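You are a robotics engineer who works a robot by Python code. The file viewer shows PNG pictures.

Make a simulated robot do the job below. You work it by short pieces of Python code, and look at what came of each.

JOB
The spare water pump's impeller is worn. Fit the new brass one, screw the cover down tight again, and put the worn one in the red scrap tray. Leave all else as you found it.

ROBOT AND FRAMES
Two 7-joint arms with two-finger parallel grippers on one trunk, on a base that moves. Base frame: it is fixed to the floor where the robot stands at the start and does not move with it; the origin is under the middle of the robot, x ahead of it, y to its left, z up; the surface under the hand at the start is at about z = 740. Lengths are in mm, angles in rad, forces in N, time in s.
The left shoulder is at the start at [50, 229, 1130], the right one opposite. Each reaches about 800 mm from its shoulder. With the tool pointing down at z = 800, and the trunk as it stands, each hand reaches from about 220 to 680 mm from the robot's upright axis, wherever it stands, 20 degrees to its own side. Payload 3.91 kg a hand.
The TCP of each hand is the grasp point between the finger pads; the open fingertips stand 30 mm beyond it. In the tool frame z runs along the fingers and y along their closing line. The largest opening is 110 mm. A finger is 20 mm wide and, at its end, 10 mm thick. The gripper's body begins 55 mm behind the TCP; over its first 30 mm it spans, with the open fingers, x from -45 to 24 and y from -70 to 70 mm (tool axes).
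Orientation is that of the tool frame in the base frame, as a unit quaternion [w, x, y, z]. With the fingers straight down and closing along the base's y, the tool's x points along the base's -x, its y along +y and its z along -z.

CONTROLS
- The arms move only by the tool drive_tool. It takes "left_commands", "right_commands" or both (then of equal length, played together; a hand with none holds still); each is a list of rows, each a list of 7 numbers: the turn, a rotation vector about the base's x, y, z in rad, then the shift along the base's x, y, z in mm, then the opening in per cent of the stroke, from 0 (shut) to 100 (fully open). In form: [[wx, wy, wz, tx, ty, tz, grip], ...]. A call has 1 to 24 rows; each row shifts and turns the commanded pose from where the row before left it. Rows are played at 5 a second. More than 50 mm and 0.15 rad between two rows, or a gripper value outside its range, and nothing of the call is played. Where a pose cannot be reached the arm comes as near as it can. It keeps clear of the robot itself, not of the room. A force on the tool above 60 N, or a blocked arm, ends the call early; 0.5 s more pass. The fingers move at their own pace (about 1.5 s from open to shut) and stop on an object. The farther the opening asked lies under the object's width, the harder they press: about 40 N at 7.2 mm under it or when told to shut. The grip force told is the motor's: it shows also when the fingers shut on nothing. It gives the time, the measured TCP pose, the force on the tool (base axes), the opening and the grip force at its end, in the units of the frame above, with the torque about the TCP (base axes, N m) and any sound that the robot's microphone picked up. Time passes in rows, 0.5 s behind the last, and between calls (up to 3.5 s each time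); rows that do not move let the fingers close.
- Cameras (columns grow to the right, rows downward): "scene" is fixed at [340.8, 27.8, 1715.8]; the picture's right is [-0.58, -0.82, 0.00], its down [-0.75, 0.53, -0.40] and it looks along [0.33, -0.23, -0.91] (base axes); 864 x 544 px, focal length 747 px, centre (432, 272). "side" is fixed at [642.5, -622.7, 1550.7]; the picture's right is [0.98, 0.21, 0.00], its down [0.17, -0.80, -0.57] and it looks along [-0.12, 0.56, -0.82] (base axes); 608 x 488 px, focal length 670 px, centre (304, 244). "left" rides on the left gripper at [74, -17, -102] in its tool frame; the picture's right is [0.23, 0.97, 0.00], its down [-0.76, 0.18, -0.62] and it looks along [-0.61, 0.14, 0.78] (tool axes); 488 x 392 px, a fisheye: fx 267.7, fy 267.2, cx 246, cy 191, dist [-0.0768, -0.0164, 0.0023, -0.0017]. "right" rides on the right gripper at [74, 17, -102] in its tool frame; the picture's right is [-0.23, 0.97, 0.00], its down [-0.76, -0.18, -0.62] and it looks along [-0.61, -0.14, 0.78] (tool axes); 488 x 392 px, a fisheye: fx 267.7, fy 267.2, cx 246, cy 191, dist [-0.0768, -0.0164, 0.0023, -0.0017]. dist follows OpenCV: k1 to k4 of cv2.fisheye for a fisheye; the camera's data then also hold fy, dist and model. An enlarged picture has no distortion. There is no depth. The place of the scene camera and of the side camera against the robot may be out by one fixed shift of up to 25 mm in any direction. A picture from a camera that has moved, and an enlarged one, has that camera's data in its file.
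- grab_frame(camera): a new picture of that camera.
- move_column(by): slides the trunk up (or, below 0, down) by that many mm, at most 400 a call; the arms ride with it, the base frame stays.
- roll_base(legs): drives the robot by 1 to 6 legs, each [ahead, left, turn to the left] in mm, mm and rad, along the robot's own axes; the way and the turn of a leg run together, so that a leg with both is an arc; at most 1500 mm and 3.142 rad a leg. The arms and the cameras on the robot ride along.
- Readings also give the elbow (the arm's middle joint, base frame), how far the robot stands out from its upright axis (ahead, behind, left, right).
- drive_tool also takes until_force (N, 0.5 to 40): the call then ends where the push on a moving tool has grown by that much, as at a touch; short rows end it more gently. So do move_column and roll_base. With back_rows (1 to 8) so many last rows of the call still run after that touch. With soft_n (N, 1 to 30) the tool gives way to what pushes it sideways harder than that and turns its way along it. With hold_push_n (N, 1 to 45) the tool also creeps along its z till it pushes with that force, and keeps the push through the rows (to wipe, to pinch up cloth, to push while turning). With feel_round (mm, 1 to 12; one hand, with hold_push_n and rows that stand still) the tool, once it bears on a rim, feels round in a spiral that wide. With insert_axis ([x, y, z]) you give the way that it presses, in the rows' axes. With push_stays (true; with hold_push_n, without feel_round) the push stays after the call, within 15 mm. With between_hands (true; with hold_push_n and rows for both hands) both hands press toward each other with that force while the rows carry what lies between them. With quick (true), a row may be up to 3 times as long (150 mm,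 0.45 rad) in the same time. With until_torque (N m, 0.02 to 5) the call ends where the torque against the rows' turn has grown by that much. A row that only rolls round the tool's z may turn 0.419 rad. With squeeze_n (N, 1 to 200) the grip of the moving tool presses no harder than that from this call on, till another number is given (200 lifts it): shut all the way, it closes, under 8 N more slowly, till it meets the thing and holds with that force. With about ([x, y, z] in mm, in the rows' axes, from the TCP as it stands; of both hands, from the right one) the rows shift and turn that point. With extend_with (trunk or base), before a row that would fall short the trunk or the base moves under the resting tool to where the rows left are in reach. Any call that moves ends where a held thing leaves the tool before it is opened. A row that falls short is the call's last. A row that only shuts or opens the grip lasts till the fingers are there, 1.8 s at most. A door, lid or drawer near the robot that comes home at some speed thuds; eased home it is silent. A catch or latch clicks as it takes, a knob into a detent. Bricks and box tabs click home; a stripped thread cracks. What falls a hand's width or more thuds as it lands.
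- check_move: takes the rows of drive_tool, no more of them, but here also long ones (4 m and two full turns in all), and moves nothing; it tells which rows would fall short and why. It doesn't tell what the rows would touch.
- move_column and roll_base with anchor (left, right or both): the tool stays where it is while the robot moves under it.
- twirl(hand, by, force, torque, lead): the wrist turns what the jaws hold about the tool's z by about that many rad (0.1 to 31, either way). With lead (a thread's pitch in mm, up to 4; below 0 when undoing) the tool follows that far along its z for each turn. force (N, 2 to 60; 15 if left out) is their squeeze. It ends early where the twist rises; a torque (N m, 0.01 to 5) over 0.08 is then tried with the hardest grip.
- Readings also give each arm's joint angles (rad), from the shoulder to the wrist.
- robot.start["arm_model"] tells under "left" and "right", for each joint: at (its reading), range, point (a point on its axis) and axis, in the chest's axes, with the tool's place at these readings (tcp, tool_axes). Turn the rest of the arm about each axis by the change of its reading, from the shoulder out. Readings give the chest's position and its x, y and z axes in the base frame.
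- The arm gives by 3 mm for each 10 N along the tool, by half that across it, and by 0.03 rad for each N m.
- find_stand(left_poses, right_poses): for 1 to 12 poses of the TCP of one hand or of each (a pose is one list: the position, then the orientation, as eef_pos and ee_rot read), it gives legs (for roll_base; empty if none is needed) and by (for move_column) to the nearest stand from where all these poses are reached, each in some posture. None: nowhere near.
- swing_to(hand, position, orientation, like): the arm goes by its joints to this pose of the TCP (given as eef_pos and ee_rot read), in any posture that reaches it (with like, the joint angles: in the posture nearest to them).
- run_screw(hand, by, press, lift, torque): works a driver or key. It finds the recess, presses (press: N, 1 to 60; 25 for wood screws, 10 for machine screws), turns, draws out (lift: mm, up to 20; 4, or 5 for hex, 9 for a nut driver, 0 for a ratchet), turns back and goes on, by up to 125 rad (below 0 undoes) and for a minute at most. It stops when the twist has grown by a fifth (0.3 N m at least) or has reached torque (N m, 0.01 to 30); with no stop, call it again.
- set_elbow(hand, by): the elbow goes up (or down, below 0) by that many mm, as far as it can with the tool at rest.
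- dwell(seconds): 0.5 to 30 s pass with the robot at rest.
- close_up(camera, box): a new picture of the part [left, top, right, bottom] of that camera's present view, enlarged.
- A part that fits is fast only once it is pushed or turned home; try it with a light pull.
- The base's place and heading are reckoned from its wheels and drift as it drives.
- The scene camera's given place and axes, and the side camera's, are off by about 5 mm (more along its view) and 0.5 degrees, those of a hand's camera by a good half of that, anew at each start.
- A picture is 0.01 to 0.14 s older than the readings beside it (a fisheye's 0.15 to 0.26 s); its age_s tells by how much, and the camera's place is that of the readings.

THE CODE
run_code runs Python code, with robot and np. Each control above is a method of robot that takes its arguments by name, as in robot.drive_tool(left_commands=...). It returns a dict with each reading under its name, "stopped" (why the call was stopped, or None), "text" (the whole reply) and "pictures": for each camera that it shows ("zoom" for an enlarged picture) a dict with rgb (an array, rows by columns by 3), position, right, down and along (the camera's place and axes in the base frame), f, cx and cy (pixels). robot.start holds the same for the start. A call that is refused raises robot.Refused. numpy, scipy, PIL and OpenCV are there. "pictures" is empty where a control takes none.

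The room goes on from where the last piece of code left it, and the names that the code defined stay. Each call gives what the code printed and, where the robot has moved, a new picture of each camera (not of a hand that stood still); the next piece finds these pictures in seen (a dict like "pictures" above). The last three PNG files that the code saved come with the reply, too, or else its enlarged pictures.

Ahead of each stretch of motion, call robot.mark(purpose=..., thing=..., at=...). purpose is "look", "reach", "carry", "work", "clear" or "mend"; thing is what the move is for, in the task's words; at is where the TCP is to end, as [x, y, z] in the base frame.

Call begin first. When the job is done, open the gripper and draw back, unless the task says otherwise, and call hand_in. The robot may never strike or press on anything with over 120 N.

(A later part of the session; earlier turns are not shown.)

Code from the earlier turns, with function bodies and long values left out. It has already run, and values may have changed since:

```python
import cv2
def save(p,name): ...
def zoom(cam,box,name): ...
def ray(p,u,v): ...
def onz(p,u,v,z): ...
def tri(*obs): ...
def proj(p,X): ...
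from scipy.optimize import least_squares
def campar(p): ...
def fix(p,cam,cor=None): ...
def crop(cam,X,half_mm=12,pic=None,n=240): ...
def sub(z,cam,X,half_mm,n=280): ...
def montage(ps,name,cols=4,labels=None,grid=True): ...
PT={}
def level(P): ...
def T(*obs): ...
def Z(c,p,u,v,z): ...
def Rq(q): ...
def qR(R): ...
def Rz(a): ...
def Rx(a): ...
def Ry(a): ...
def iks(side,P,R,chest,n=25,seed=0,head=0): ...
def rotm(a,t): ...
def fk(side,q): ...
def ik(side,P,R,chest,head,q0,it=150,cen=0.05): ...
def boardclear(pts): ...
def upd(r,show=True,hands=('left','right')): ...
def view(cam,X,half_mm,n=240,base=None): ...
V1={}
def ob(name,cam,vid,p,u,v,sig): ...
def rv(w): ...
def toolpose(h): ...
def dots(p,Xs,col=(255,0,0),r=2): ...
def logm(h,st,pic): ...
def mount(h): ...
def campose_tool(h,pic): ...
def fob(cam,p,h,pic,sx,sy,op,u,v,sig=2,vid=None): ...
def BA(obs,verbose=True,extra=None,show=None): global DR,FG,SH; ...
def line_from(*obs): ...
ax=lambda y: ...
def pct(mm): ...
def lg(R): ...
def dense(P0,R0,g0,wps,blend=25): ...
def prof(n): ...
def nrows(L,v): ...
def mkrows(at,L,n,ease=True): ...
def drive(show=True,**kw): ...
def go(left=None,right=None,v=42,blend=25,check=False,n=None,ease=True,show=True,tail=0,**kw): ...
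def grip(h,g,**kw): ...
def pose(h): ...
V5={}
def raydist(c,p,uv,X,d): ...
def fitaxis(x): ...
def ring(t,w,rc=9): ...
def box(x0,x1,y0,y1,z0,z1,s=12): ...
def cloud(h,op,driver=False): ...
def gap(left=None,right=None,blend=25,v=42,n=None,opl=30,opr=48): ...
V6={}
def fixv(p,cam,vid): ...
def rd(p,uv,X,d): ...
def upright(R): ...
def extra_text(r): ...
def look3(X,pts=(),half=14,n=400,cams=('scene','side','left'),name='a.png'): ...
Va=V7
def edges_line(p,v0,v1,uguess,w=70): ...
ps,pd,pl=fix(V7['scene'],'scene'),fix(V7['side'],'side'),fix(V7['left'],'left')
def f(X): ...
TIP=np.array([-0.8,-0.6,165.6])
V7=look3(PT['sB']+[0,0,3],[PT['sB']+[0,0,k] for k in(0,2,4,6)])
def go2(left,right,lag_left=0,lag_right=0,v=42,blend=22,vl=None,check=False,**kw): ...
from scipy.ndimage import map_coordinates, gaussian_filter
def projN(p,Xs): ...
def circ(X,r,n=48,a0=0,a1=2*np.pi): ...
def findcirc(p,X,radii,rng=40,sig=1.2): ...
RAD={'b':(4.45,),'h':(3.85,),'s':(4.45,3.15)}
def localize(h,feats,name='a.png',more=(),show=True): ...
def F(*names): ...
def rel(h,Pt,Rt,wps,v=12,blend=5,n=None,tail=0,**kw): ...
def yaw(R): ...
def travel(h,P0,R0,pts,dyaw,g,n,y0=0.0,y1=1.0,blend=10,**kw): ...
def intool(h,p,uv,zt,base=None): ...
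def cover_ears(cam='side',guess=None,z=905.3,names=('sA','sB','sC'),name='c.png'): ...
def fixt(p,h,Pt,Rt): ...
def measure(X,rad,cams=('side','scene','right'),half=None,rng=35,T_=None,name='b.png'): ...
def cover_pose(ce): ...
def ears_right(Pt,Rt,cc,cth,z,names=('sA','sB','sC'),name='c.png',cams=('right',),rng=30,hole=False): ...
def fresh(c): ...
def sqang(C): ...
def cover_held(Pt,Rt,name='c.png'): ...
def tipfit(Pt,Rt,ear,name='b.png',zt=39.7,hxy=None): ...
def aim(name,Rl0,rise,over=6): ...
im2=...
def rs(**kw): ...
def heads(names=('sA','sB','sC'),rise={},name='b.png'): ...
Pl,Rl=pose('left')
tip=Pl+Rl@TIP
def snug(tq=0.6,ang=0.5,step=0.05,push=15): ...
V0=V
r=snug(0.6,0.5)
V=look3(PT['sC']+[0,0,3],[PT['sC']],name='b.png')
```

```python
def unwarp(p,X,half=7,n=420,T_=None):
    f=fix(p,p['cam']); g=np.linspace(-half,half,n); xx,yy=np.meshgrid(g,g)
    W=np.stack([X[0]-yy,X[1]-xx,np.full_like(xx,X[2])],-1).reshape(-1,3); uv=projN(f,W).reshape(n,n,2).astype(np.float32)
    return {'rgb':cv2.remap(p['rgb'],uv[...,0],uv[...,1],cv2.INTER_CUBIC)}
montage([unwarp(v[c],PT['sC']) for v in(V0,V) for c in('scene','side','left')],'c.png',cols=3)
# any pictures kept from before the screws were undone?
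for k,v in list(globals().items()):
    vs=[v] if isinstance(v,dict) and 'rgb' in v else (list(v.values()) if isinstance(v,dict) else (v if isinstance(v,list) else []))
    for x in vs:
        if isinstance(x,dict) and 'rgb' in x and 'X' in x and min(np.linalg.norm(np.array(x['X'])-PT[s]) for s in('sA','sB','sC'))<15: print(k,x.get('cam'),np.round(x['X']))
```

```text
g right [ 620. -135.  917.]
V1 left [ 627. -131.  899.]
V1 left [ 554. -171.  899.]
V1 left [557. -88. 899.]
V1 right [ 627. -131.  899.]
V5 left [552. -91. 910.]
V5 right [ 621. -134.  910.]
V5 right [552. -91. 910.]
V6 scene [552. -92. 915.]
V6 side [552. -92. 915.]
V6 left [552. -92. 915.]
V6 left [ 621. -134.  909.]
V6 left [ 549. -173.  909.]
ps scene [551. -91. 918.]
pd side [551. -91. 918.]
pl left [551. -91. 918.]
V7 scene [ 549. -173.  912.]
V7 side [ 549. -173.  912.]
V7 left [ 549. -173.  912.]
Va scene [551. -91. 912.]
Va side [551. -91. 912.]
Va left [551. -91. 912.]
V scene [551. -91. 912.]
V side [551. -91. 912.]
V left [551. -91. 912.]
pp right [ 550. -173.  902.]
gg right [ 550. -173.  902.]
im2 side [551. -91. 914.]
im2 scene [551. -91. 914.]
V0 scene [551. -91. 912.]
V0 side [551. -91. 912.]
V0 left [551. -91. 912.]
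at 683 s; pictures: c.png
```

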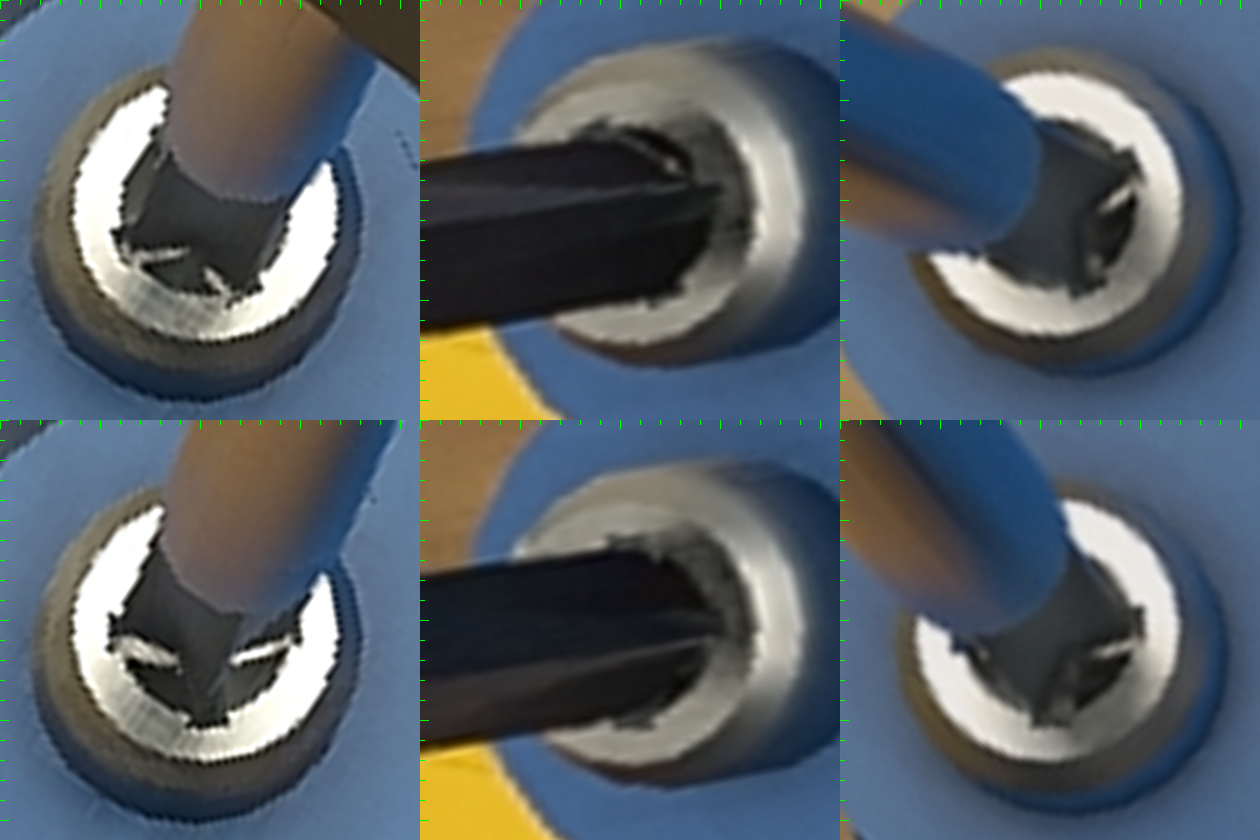

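```python
def rsz(p,n=300): return {'rgb':cv2.resize(p['rgb'],(n,n),interpolation=cv2.INTER_AREA)}
L=[(f'{nm} {k}',x) for nm,D in(('V1',V1),('V5',V5),('V6',V6),('V7',V7),('Va',Va)) for k,x in (D.items() if isinstance(D,dict) else enumerate(D)) if isinstance(x,dict) and 'rgb' in x]
montage([rsz(x,240) for _,x in L],'c.png',cols=7,labels=[l for l,_ in L],grid=False)
print([l for l,_ in L])
```

```text
["V1 ('left', 'sA')", "V1 ('left', 'sB')", "V1 ('left', 'sC')", "V1 ('left', 'b1')", "V1 ('left', 'h1')", "V1 ('left', 'h2')", "V1 ('left', 'h3')", "V1 ('left', 'imp')", "V1 ('right', 'b2')", "V1 ('right', 'b3')", "V1 ('right', 'b4')", "V1 ('right', 'h1')", "V1 ('right', 'h2')", "V1 ('right', 'imp')", "V1 ('right', 'hh')", "V1 ('right', 'sA')", "V5 ('side', 'tip')", "V5 ('right', 'tip')", "V5 ('side', 'hh')", "V5 ('scene', 'hh')", "V5 ('left', 'sC')", "V5 ('left', 'imp')", "V5 ('left', 'b3')", "V5 ('left', 'b1')", "V5 ('left', 'b2')", "V5 ('right', 'sA')", "V5 ('right', 'sC')", "V6 ('scene', 't')", "V6 ('side', 't')", "V6 ('left', 't')", "V6 ('left', 'sA')", "V6 ('left', 'sB')", "V6 ('left', 'b2')", "V6 ('left', 'b3')", "V6 ('left', 'h1')", "V6 ('right', 'imp')", "V6 ('right', 'h3')", "V6 ('right', 'h2')", 'V7 scene', 'V7 side', 'V7 left', 'Va scene', 'Va side', 'Va left']
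at 683 s; pictures: c.png
```

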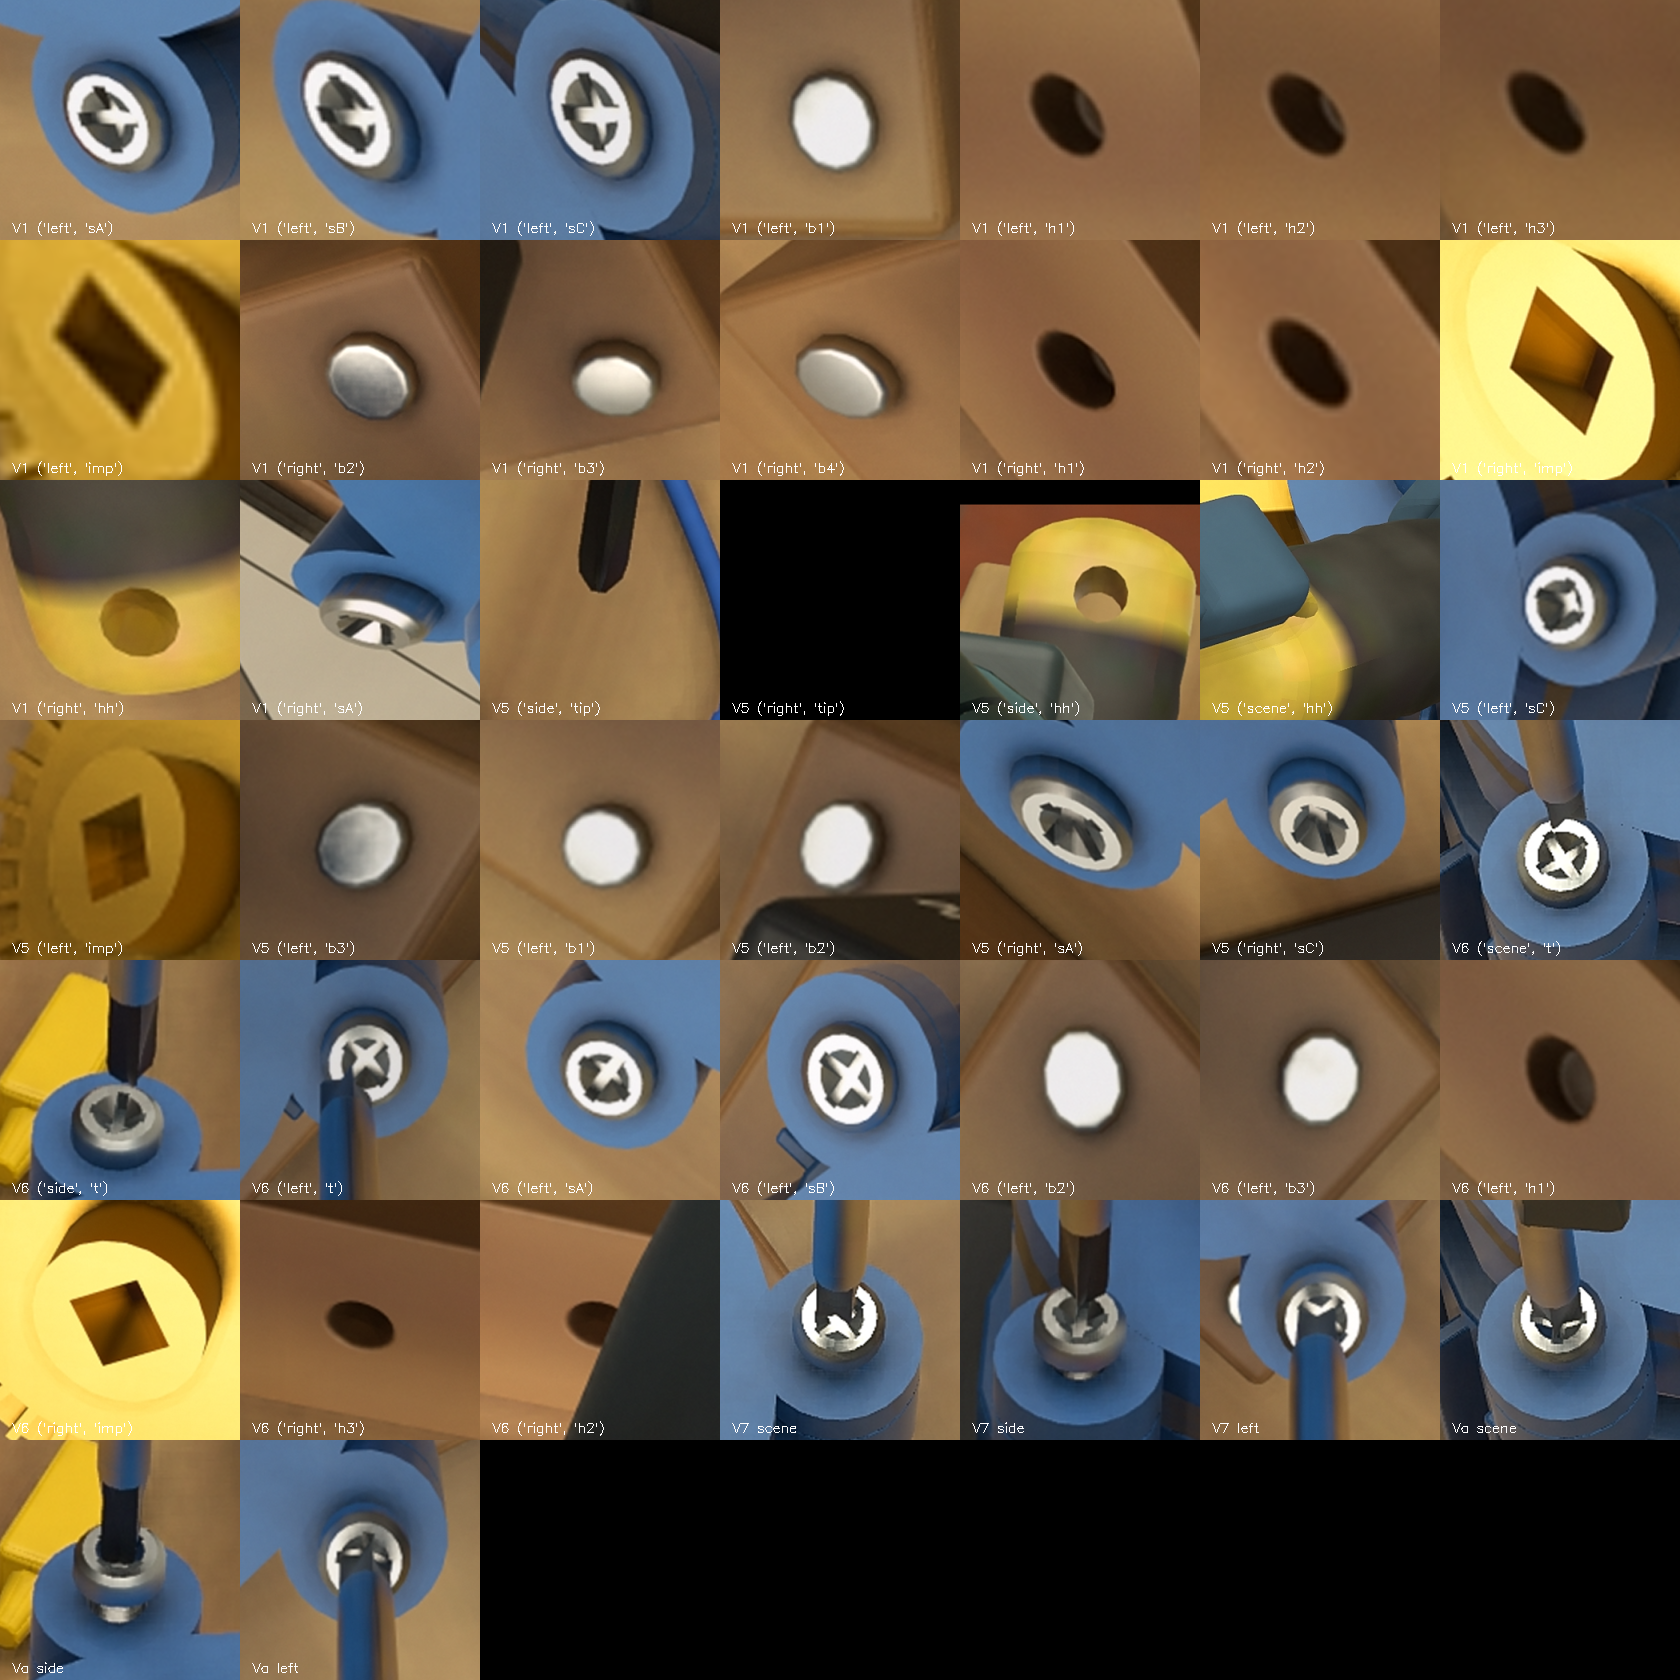

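```python
def facewarp(p,X,half=12,n=480):
    f=fix(p,p['cam']); d=np.array(X)-f['position']; d/=np.linalg.norm(d)
    rgt=np.cross(d,[0,0,1.]); rgt/=np.linalg.norm(rgt); dn=np.cross(d,rgt)
    g=np.linspace(-half,half,n); xx,yy=np.meshgrid(g,g)
    W=(np.array(X)+xx[...,None]*rgt+yy[...,None]*dn).reshape(-1,3); uv=projN(f,W).reshape(n,n,2).astype(np.float32)
    return {'rgb':cv2.remap(p['rgb'],uv[...,0],uv[...,1],cv2.INTER_CUBIC),'k':-dn[2]*(n-1)/(2*half)}
X=PT['sC']
now=[view('side',X+[0,0,3],14,n=400,base=fresh('side')) for _ in range(3)]
W=[facewarp(p,X) for p in [V6[('side','t')],V0['side'],V['side']]+now]
montage(W[:3],'c.png',cols=3,labels=['as found','first twist','0.6 Nm'])
import matplotlib; 
def edges(w,cols=(215,265)):
    g=w['rgb'][:,cols[0]:cols[1]].astype(float).mean((1,2)); return g
for w in W:
    g=gaussian_filter(edges(w),1.5); dg=np.gradient(g)
    out=[]
    for lo,hi,sg in((325,350,-1),(362,392,1)):
        i=lo+np.argmax(sg*dg[lo:hi]); a,b,c=sg*dg[i-1:i+2]; out.append(i+0.5*(a-c)/(a-2*b+c))
    print(np.round(out,2),w['k'])
```

```text
Traceback (most recent call last):
  File "code128", line 11, in <module>
    import matplotlib;
    ^^^^^^^^^^^^^^^^^
ModuleNotFoundError: No module named 'matplotlib'
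at 683 s; pictures: c.png
```

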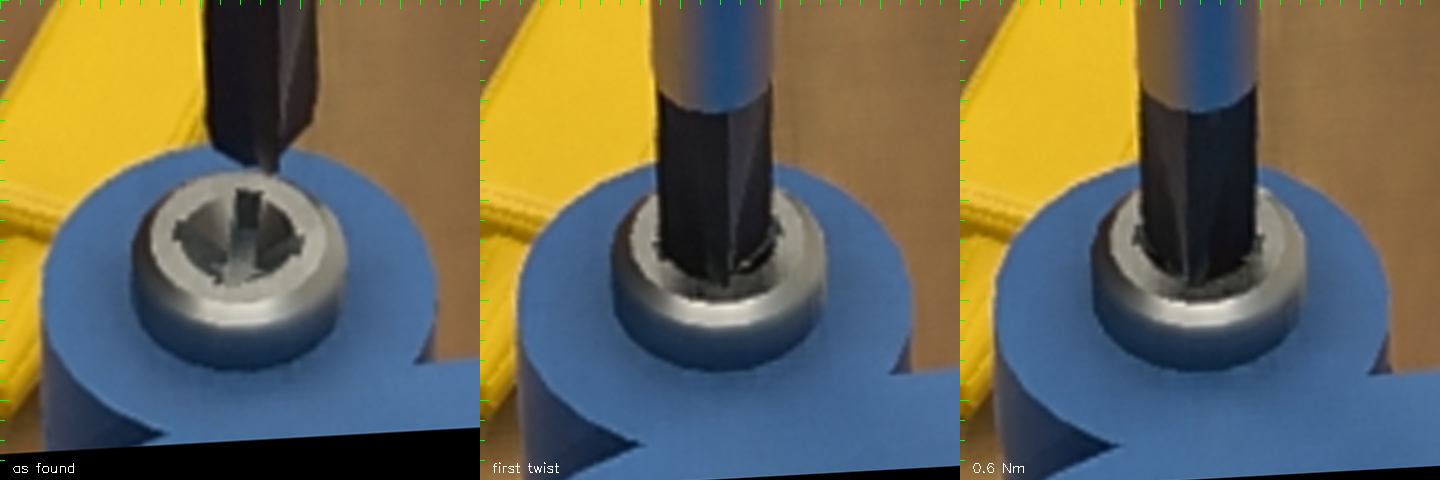

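```python
def prof_edges(w):
    g=gaussian_filter(w['rgb'].astype(float),(1.5,1.5,0)); res=[]
    for cols,lo,hi,ch,sg in(((225,255),290,312,0,1),((225,255),318,340,0,-1),((225,255),360,380,2,1),((195,215),305,335,0,-1),((270,290),305,335,0,-1)):
        s=g[:,cols[0]:cols[1],ch].mean(1); d=np.maximum(sg*np.gradient(s)[lo:hi],0); d=np.maximum(d-0.4*d.max(),0)
        res.append(lo+(d*np.arange(len(d))).sum()/d.sum())
    return np.array(res)
E=np.array([prof_edges(w) for w in W]); print(E.round(2)); print('px per mm of height',W[0]['k'])
print(((E-E[0])/W[0]['k']).round(3))
```

```text
[[302.82 326.4  371.55 322.51 322.01]
 [302.67 326.63 371.59 323.34 321.42]
 [302.78 326.58 371.62 323.   321.06]
 [302.78 326.55 371.59 322.98 321.02]
 [302.79 326.61 371.58 322.97 321.04]
 [302.77 326.63 371.63 323.01 321.14]]
px per mm of height 13.109217548625255
[[ 0.    0.    0.    0.    0.  ]
 [-0.01  0.02  0.    0.06 -0.04]
 [-0.    0.01  0.01  0.04 -0.07]
 [-0.    0.01  0.    0.04 -0.07]
 [-0.    0.02  0.    0.04 -0.07]
 [-0.    0.02  0.01  0.04 -0.07]]
at 683 s; pictures: none, as the robot has not moved
```

```python
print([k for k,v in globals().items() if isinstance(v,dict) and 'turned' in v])
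def rise_of(ps_,name,guess):
    obs=[]
    for p in ps_:
        uv,q=findcirc(p,PT[name]+[0,0,guess],RAD['s'],rng=45); obs.append((fix(p,p['cam']),*uv))
    return obs
ims=[];lab=[]
sets={'C found':(V6[('scene','t')],V6[('side','t')],'sC',0),'C ps':(ps,pd,'sC',4.),'C Va':(Va['scene'],Va['side'],'sC',5.),'B V7':(V7['scene'],V7['side'],'sB',4.)}
for k,(a,b,nm,g_) in sets.items():
    ims.append(facewarp(b,PT[nm]+[0,0,2],half=10,n=400)); lab.append(k)
for k,(a,b,nm,g_) in sets.items():
    ims.append(facewarp(a,PT[nm]+[0,0,2],half=10,n=400)); lab.append(k)
montage(ims,'c.png',cols=4,labels=lab)
```

```text
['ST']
at 683 s; pictures: c.png
```

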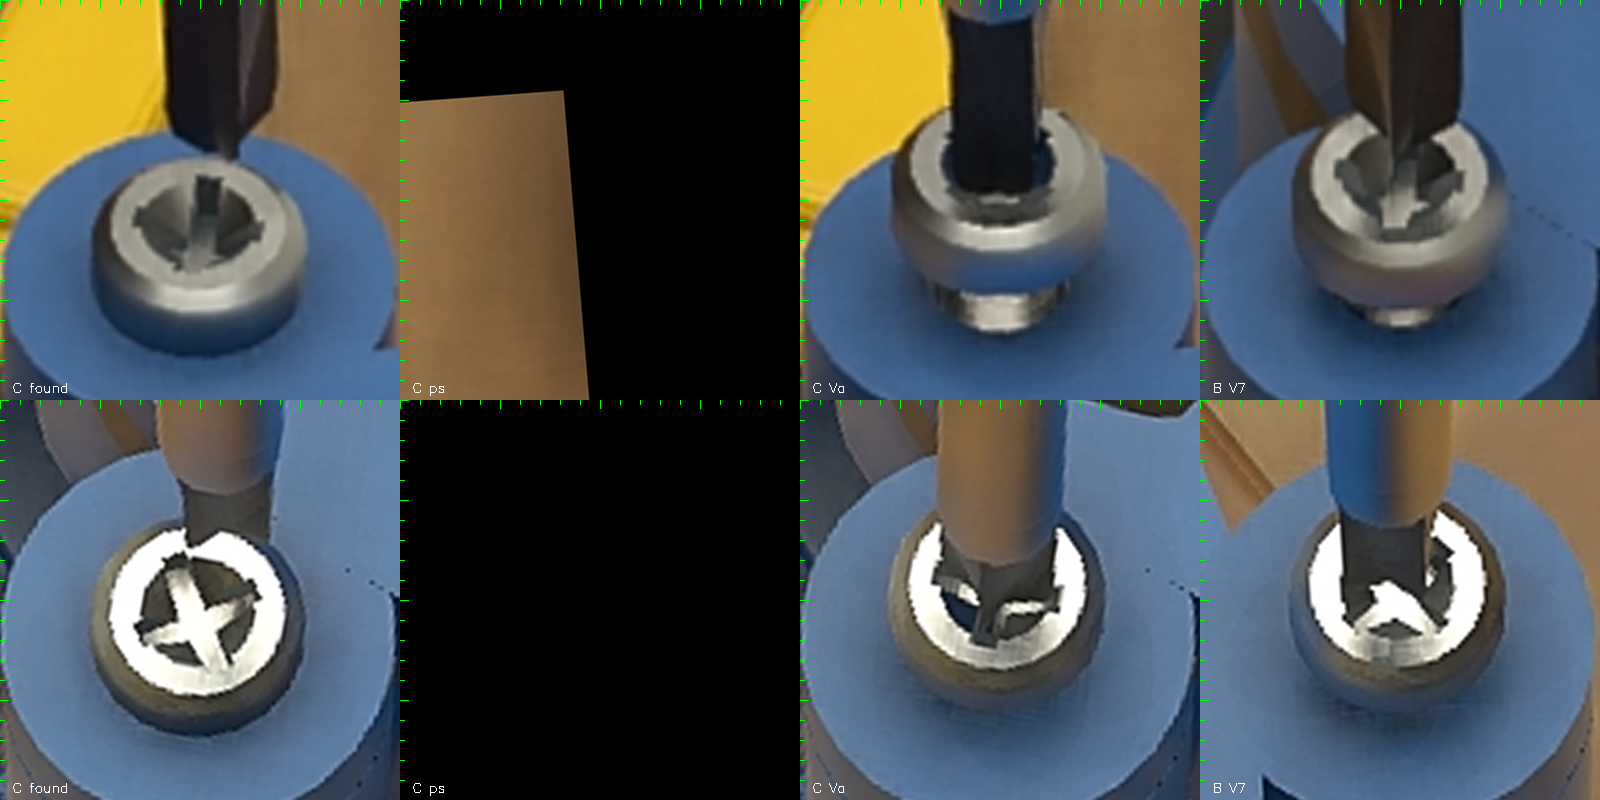

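```python
def edge_r(w,r,angs,rng=0.55):
    """radial edge positions in an unwarped (top view) picture"""
    n=w['rgb'].shape[0]; k=(n-1)/14; c=(n-1)/2; g=gaussian_filter(w['rgb'].astype(float),(2,2,0)); out=[]
    rr=np.linspace(r-rng,r+rng,45)
    for a in angs:
        pr=np.mean([np.stack([map_coordinates(g[...,ch],[c+k*rr*np.sin(a+da),c+k*rr*np.cos(a+da)],order=1) for ch in range(3)],-1) for da in(-.04,0,.04)],0)
        d=np.linalg.norm(np.gradient(pr,axis=0),axis=1); m=d.max(); d=np.maximum(d-0.6*m,0); out.append(((d*rr).sum()/d.sum(),m))
    return np.array(out)
def ringfit(p,name,z0,r,dz,arc):
    X=PT[name]+[0,0,z0+dz]; f=fix(p,p['cam']); d=f['position']-X
    a0=np.arctan2(-d[0],-d[1])   # direction to the camera in the picture
    angs=a0+np.linspace(-arc,arc,31); e=edge_r(unwarp(p,X),r,angs)
    A=np.c_[np.cos(angs-a0),np.sin(angs-a0)]; w=np.sqrt(e[:,1]/e[:,1].max())
    s=least_squares(lambda x:(A@x-(e[:,0]-r))*w,[0,0],loss='soft_l1',f_scale=0.04)
    return z0-s.x[0]*d[2]/np.hypot(d[0],d[1]),s.x[1],np.std(s.fun)
for k,p,nm,z0 in(('C found',V6[('side','t')],'sC',0),('C now',V['side'],'sC',0),('C Va',Va['side'],'sC',4.68),('B V7',V7['side'],'sB',3.6)):
    print(k,'top ring',np.round(ringfit(p,nm,z0,4.45,0,1.5),3),'low rim',np.round(ringfit(p,nm,z0,5.4,-3.7,1.0),3))
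for k,p,nm,z0 in(('C found',V6[('scene','t')],'sC',0),('C now',V['scene'],'sC',0),('C Va',Va['scene'],'sC',4.68),('B V7',V7['scene'],'sB',3.6)):
    print(k,'scene top ring',np.round(ringfit(p,nm,z0,4.45,0,1.8),3))
U=[unwarp(V6[('scene','t')],PT['sC']),unwarp(Va['scene'],PT['sC']+[0,0,4.68]),unwarp(V6[('left','sB')],PT['sB']),unwarp(V7['scene'],PT['sB']+[0,0,3.6]),
   unwarp(V6[('side','t')],PT['sC']),unwarp(Va['left'],PT['sC']+[0,0,4.68]),unwarp(V6[('left','sA')],PT['sA']),unwarp(V7['side'],PT['sB']+[0,0,3.6])]
montage(U,'c.png',cols=4,labels=['C found','C Va','B found','B V7','C found side','C Va left','A found','B V7 side'])
```

```text
C found top ring [0.27 0.08 0.04] low rim [-0.19  0.07  0.02]
C now top ring [0.3  0.1  0.03] low rim [-0.21  0.09  0.02]
C Va top ring [5.02 0.08 0.03] low rim [4.53 0.12 0.05]
B V7 top ring [4.25 0.05 0.03] low rim [3.68 0.04 0.06]
C found scene top ring [0.33 0.14 0.04]
C now scene top ring [0.19 0.15 0.04]
C Va scene top ring [5.02 0.14 0.03]
B V7 scene top ring [4.63 0.13 0.05]
at 683 s; pictures: c.png
```

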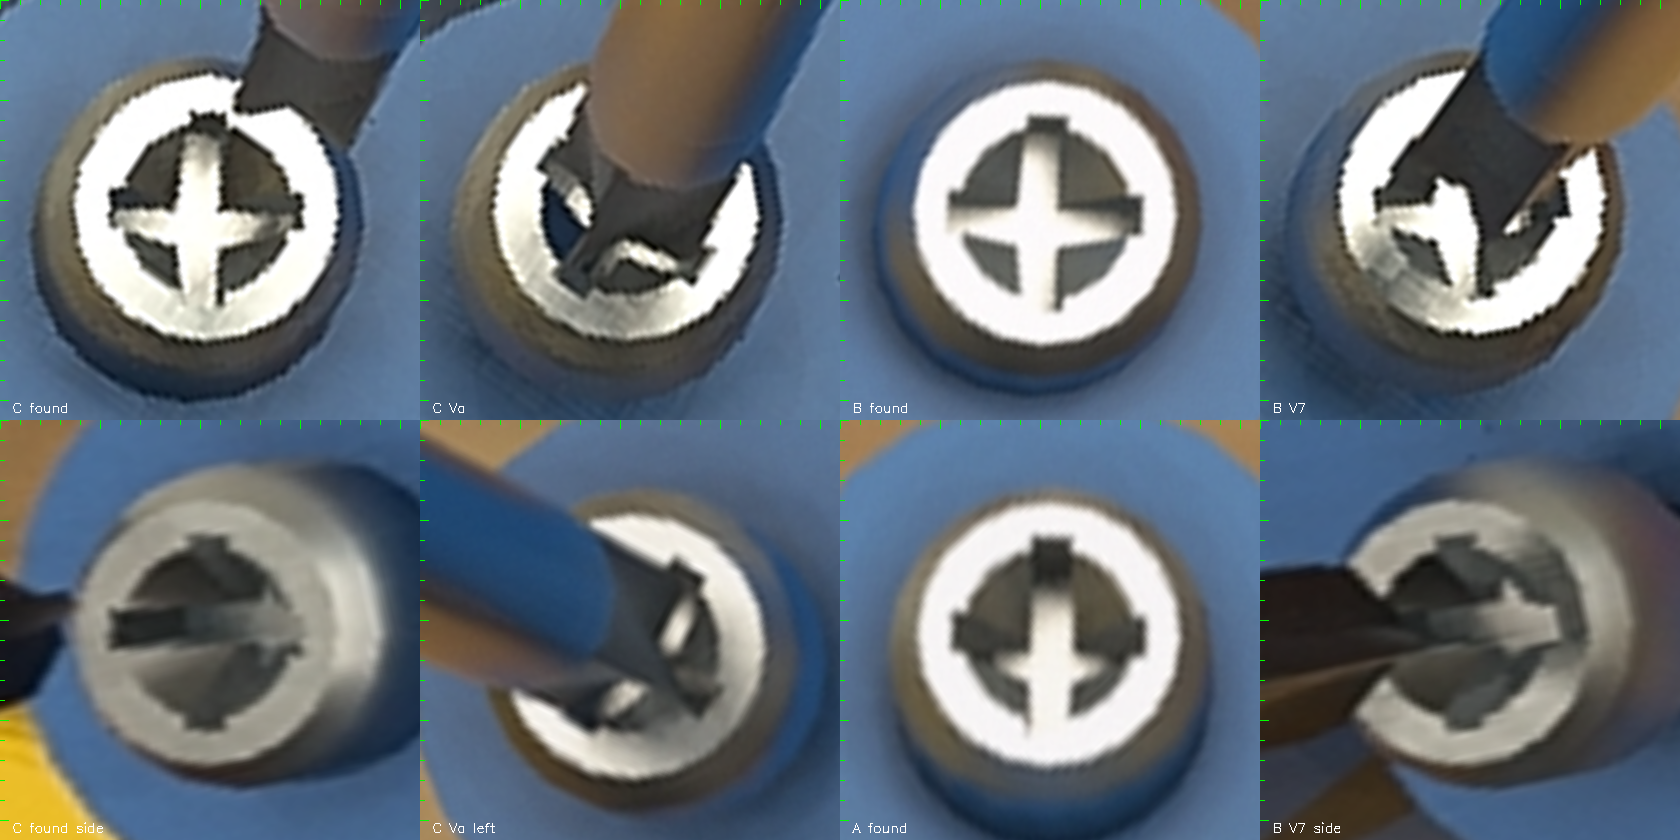

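```python
KEEP={}
def keep(tag,name,z,cams=('side','scene','left')):
    KEEP[tag]={c:view(c,PT[name]+[0,0,z],12,n=400,base=fresh(c)) for c in cams}; return KEEP[tag]
keep('A0','sA',4); keep('B0','sB',4); KEEP['Cfirst']=V0; KEEP['C06']=V; KEEP['C0']={p['cam']:p for p in im2}
for k,nm,z0 in(('A0','sA',5.1),('B0','sB',5.1),('C0','sC',5.35)):
    p=KEEP[k]['side']; print(k,'top ring',np.round(ringfit(p,nm,z0+.28,4.45,0,1.5),3),'low rim',np.round(ringfit(p,nm,z0-.2,5.4,-3.7,1.0),3))
for k,p,nm,z0 in(('C found',V6[('side','t')],'sC',0),('C now',V['side'],'sC',0),('C Va',Va['side'],'sC',4.73),('B V7',V7['side'],'sB',3.93)):
    print(k,'top ring',np.round(ringfit(p,nm,z0+.28,4.45,0,1.5),3),'low rim',np.round(ringfit(p,nm,z0-.2,5.4,-3.7,1.0),3))
print({k:PT[k] for k in('sA','sB','sC')})
U=[unwarp(KEEP[k][c],PT[nm]+[0,0,z0]) for c in('left','side') for k,nm,z0 in(('A0','sA',5.2),('B0','sB',5.2))]+[unwarp(KEEP['B0']['scene'],PT['sB']+[0,0,5.2]),unwarp(KEEP['C0']['scene'],PT['sC']+[0,0,5.4]),unwarp(KEEP['C0']['side'],PT['sC']+[0,0,5.4])]
montage(U,'c.png',cols=4,labels=['A left','B left','A side','B side','B scene','C0 scene','C0 side'])
```

```text
A0 top ring [ 5.19 -0.07  0.04] low rim [ 4.75 -0.    0.04]
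B0 top ring [5.2  0.05 0.03] low rim [4.7  0.06 0.06]
C0 top ring [5.4  0.07 0.05] low rim [4.89 0.08 0.04]
C found top ring [0.27 0.08 0.03] low rim [-0.2   0.07  0.02]
C now top ring [0.3  0.1  0.03] low rim [-0.21  0.09  0.02]
C Va top ring [5.02 0.08 0.03] low rim [4.53 0.12 0.06]
B V7 top ring [4.27 0.05 0.03] low rim [3.68 0.04 0.03]
{'sA': array([ 620.86, -133.96,  908.89]), 'sB': array([ 549.18, -172.88,  908.94]), 'sC': array([551.47, -91.46, 908.96])}
at 683 s; pictures: c.png
```

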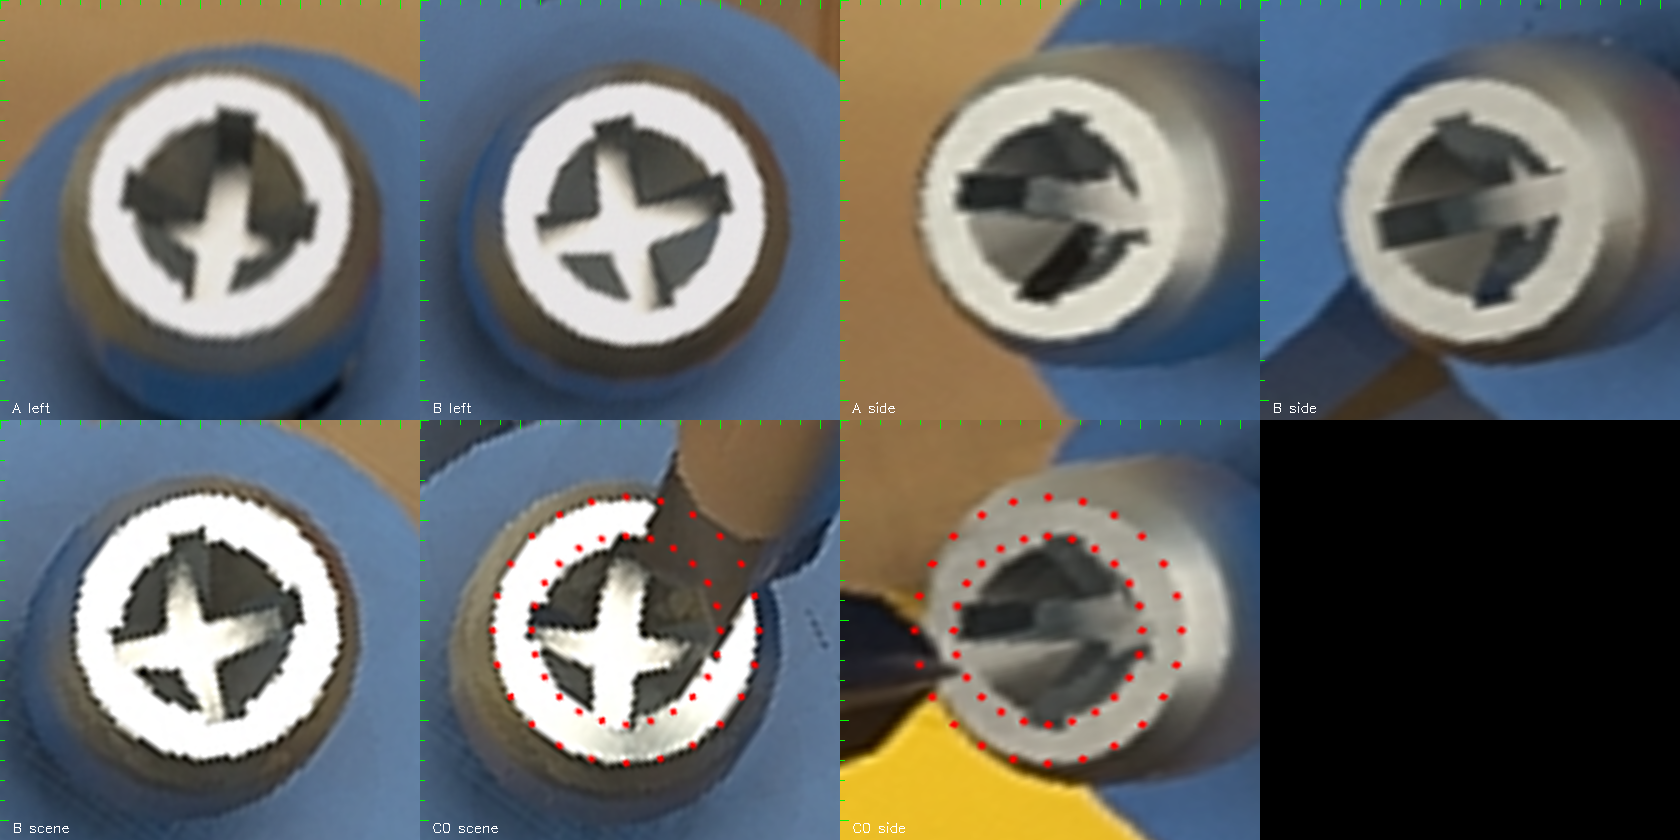

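```python
r=snug(0.78,0.4,step=0.04,push=18)
K=keep('C08','sC',2)
montage([unwarp(v[c],PT['sC']) for v in(KEEP['C06'],K) for c in('scene','side','left')],'c.png',cols=3)
```

```text
stopped: None | t 687.2
left [ 551.1  -88.9 1070.5] [-0.005, -0.024, 1.0, -0.007] F [-0.2  0.4 17.9] T [0.06, 0.15, 0.38] open 29.2 grip 40.2 
   q [ 1.78  0.25 -1.44  1.56 -1.35  1.74 -1.5 ] elbow [540.5, 206.6, 1199.5]
  >> ["left joints allow a turn about the tool's z of: [1.396, -5.061]"]
rolled 0.38236557832655116 dz -1.4616108803606949
at 687 s; pictures: scene, left, side, c.png
```

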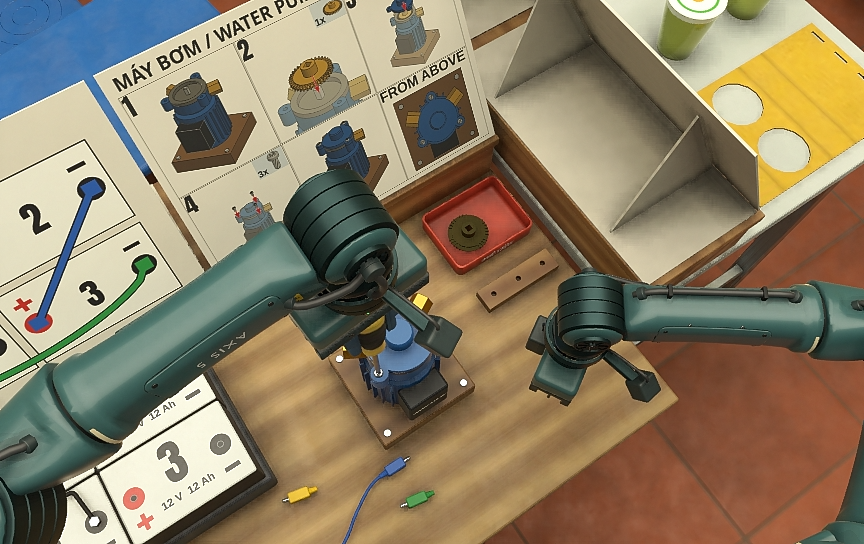

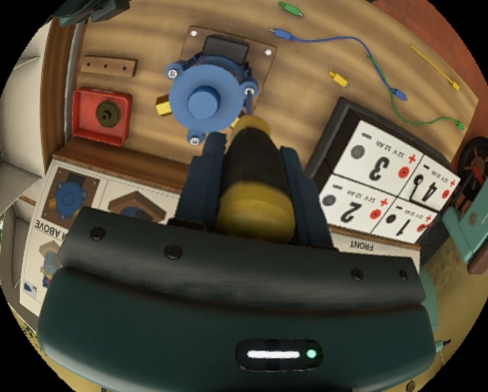

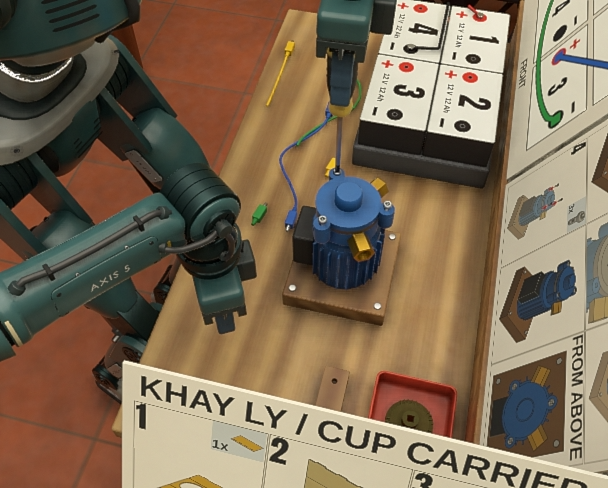

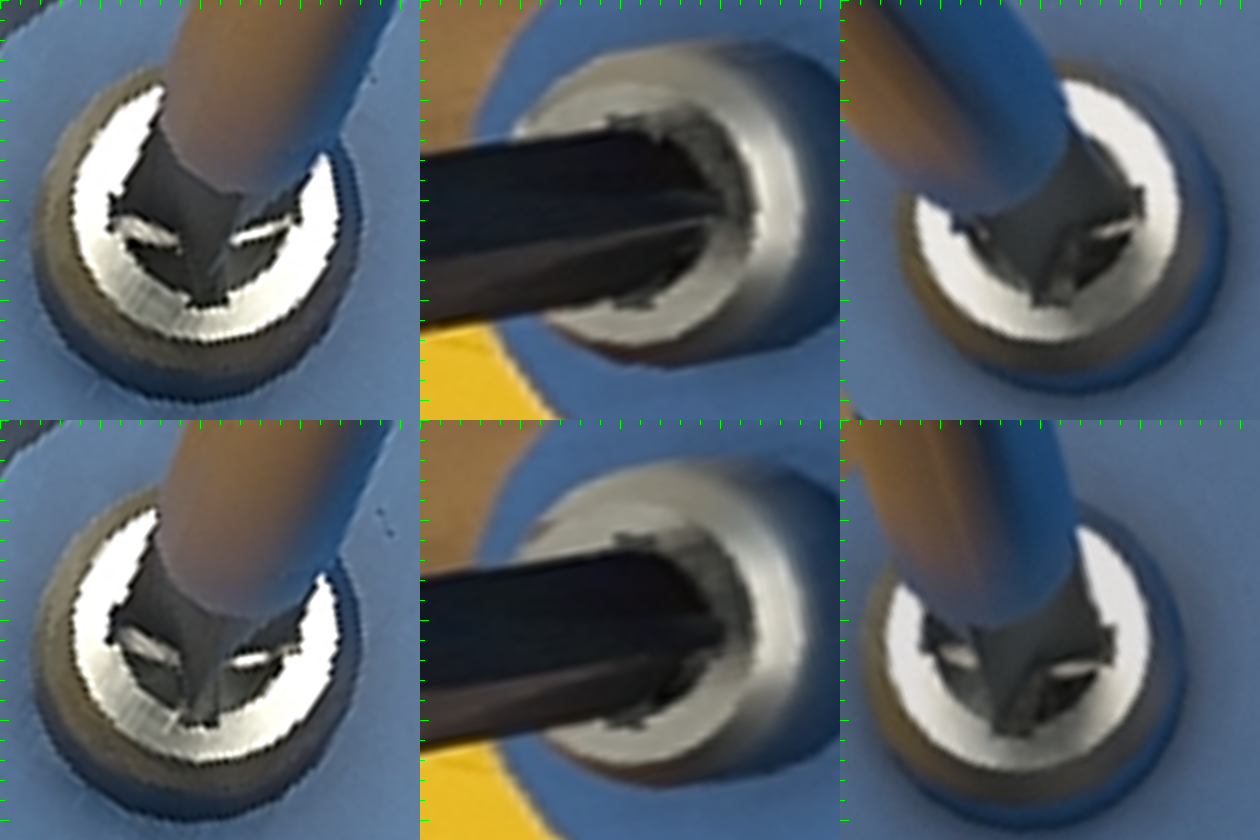

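```python
def snug(tq=0.6,ang=0.5,step=0.05,push=15,pre=4):
    Pl,Rl=pose('left'); z=Rl[:,2]
    n=int(round(ang/step))
    rows=[[0,0,0,0,0,0,0]]*pre+[[*map(float,z*step),0,0,0,0]]*n
    r=drive(left_commands=rows,hold_push_n=push,until_torque=tq,about=[float(x) for x in Rl@TIP])
    P2,R2=pose('left'); print('rolled',lg(R2@Rl.T)@z,'dz',P2[2]-Pl[2]); return r
r=snug(0.47,0.6,step=0.04,push=18,pre=0)
K=keep('C09','sC',2)
montage([unwarp(v[c],PT['sC']) for v in(KEEP['C08'],K) for c in('scene','side','left')],'c.png',cols=3)
```

```text
stopped: stopped in row 9 (left hand): the torque grew by the amount asked; the commanded pose is now the measured one | t 691.7
left [ 553.4  -90.7 1070.2] [-0.006, 0.118, 0.993, -0.004] F [-0.1  0.6  1.3] T [0.13, 0.1, 0.04] open 28.8 grip 40.2 
   q [ 1.77  0.24 -1.42  1.55 -1.36  1.76 -1.78] elbow [541.9, 202.4, 1197.2]
  >> ["left joints allow a turn about the tool's z of: [1.222, -5.411]", 'stopped in row 9 (left hand): the torque grew by the amount asked; the commanded pose is now the measured one']
rolled 0.28328708775510764 dz -0.4920313437751247
at 692 s; pictures: scene, left, side, c.png
```

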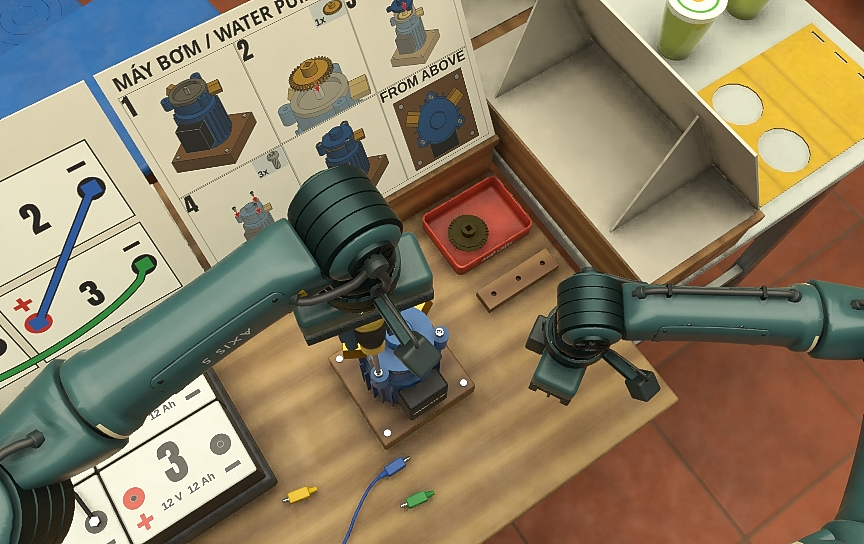

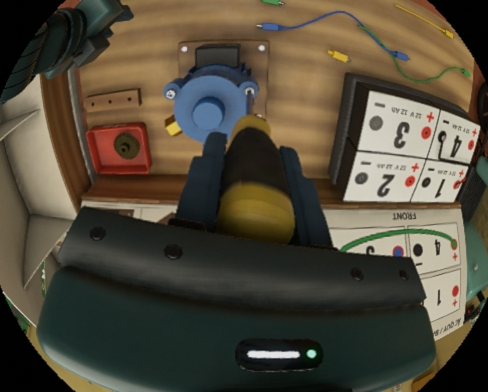

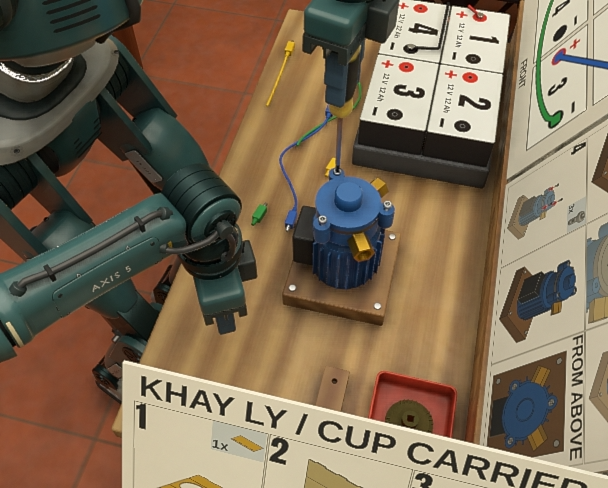

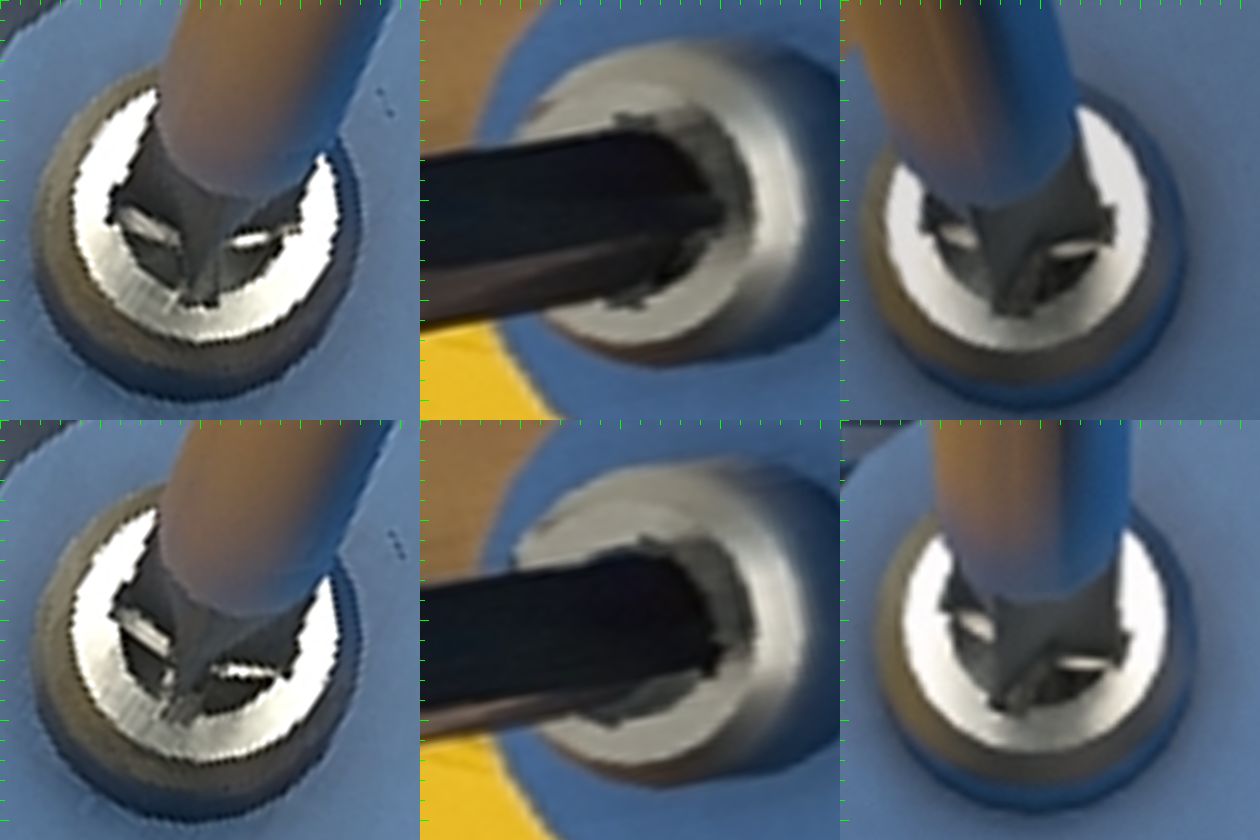

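```python
Pl,Rl=pose('left'); print('TIP est',Rl.T@(PT['sC']+[0,0,-2.9]-Pl))
Rl0=Rz(0.7)@upright(Rl)
tA=aim('sA',Rl0,5.1)
robot.mark(purpose='reach',thing='cover screw (with the screwdriver)',at=[float(x) for x in tA])
wl=[(Pl+[0,0,30],Rl,0),(tA+[0,0,16],Rl0,0),(tA,Rl0,0)]
r=go(left=wl,blend=12,n=11)
Pl,Rl=pose('left'); tip=Pl+Rl@TIP; print('tip',tip,Rl[:,2]*1000)
V=look3(PT['sA']+[0,0,9],[PT['sA']+[0,0,5.1],tip])
```

```text
TIP est [ -0.52   0.15 164.22]
stopped: None | t 694.2
left [ 619.8 -133.7 1085.6] [0.001, -0.229, 0.973, -0.001] F [ 0.  -0.7 -1.6] T [-0.01, -0.02, 0.01] open 28.8 grip 40.4 
   q [ 1.86  0.05 -1.54  1.09 -1.34  1.74 -1.36] elbow [527.7, 146.3, 1223.1]
  >> ["left joints allow a turn about the tool's z of: [1.571, -4.712]"]
tip [ 621.19 -133.7   919.61] [    1.42    -1.56 -1000.  ]
at 694 s; pictures: scene, left, side, a.png
```

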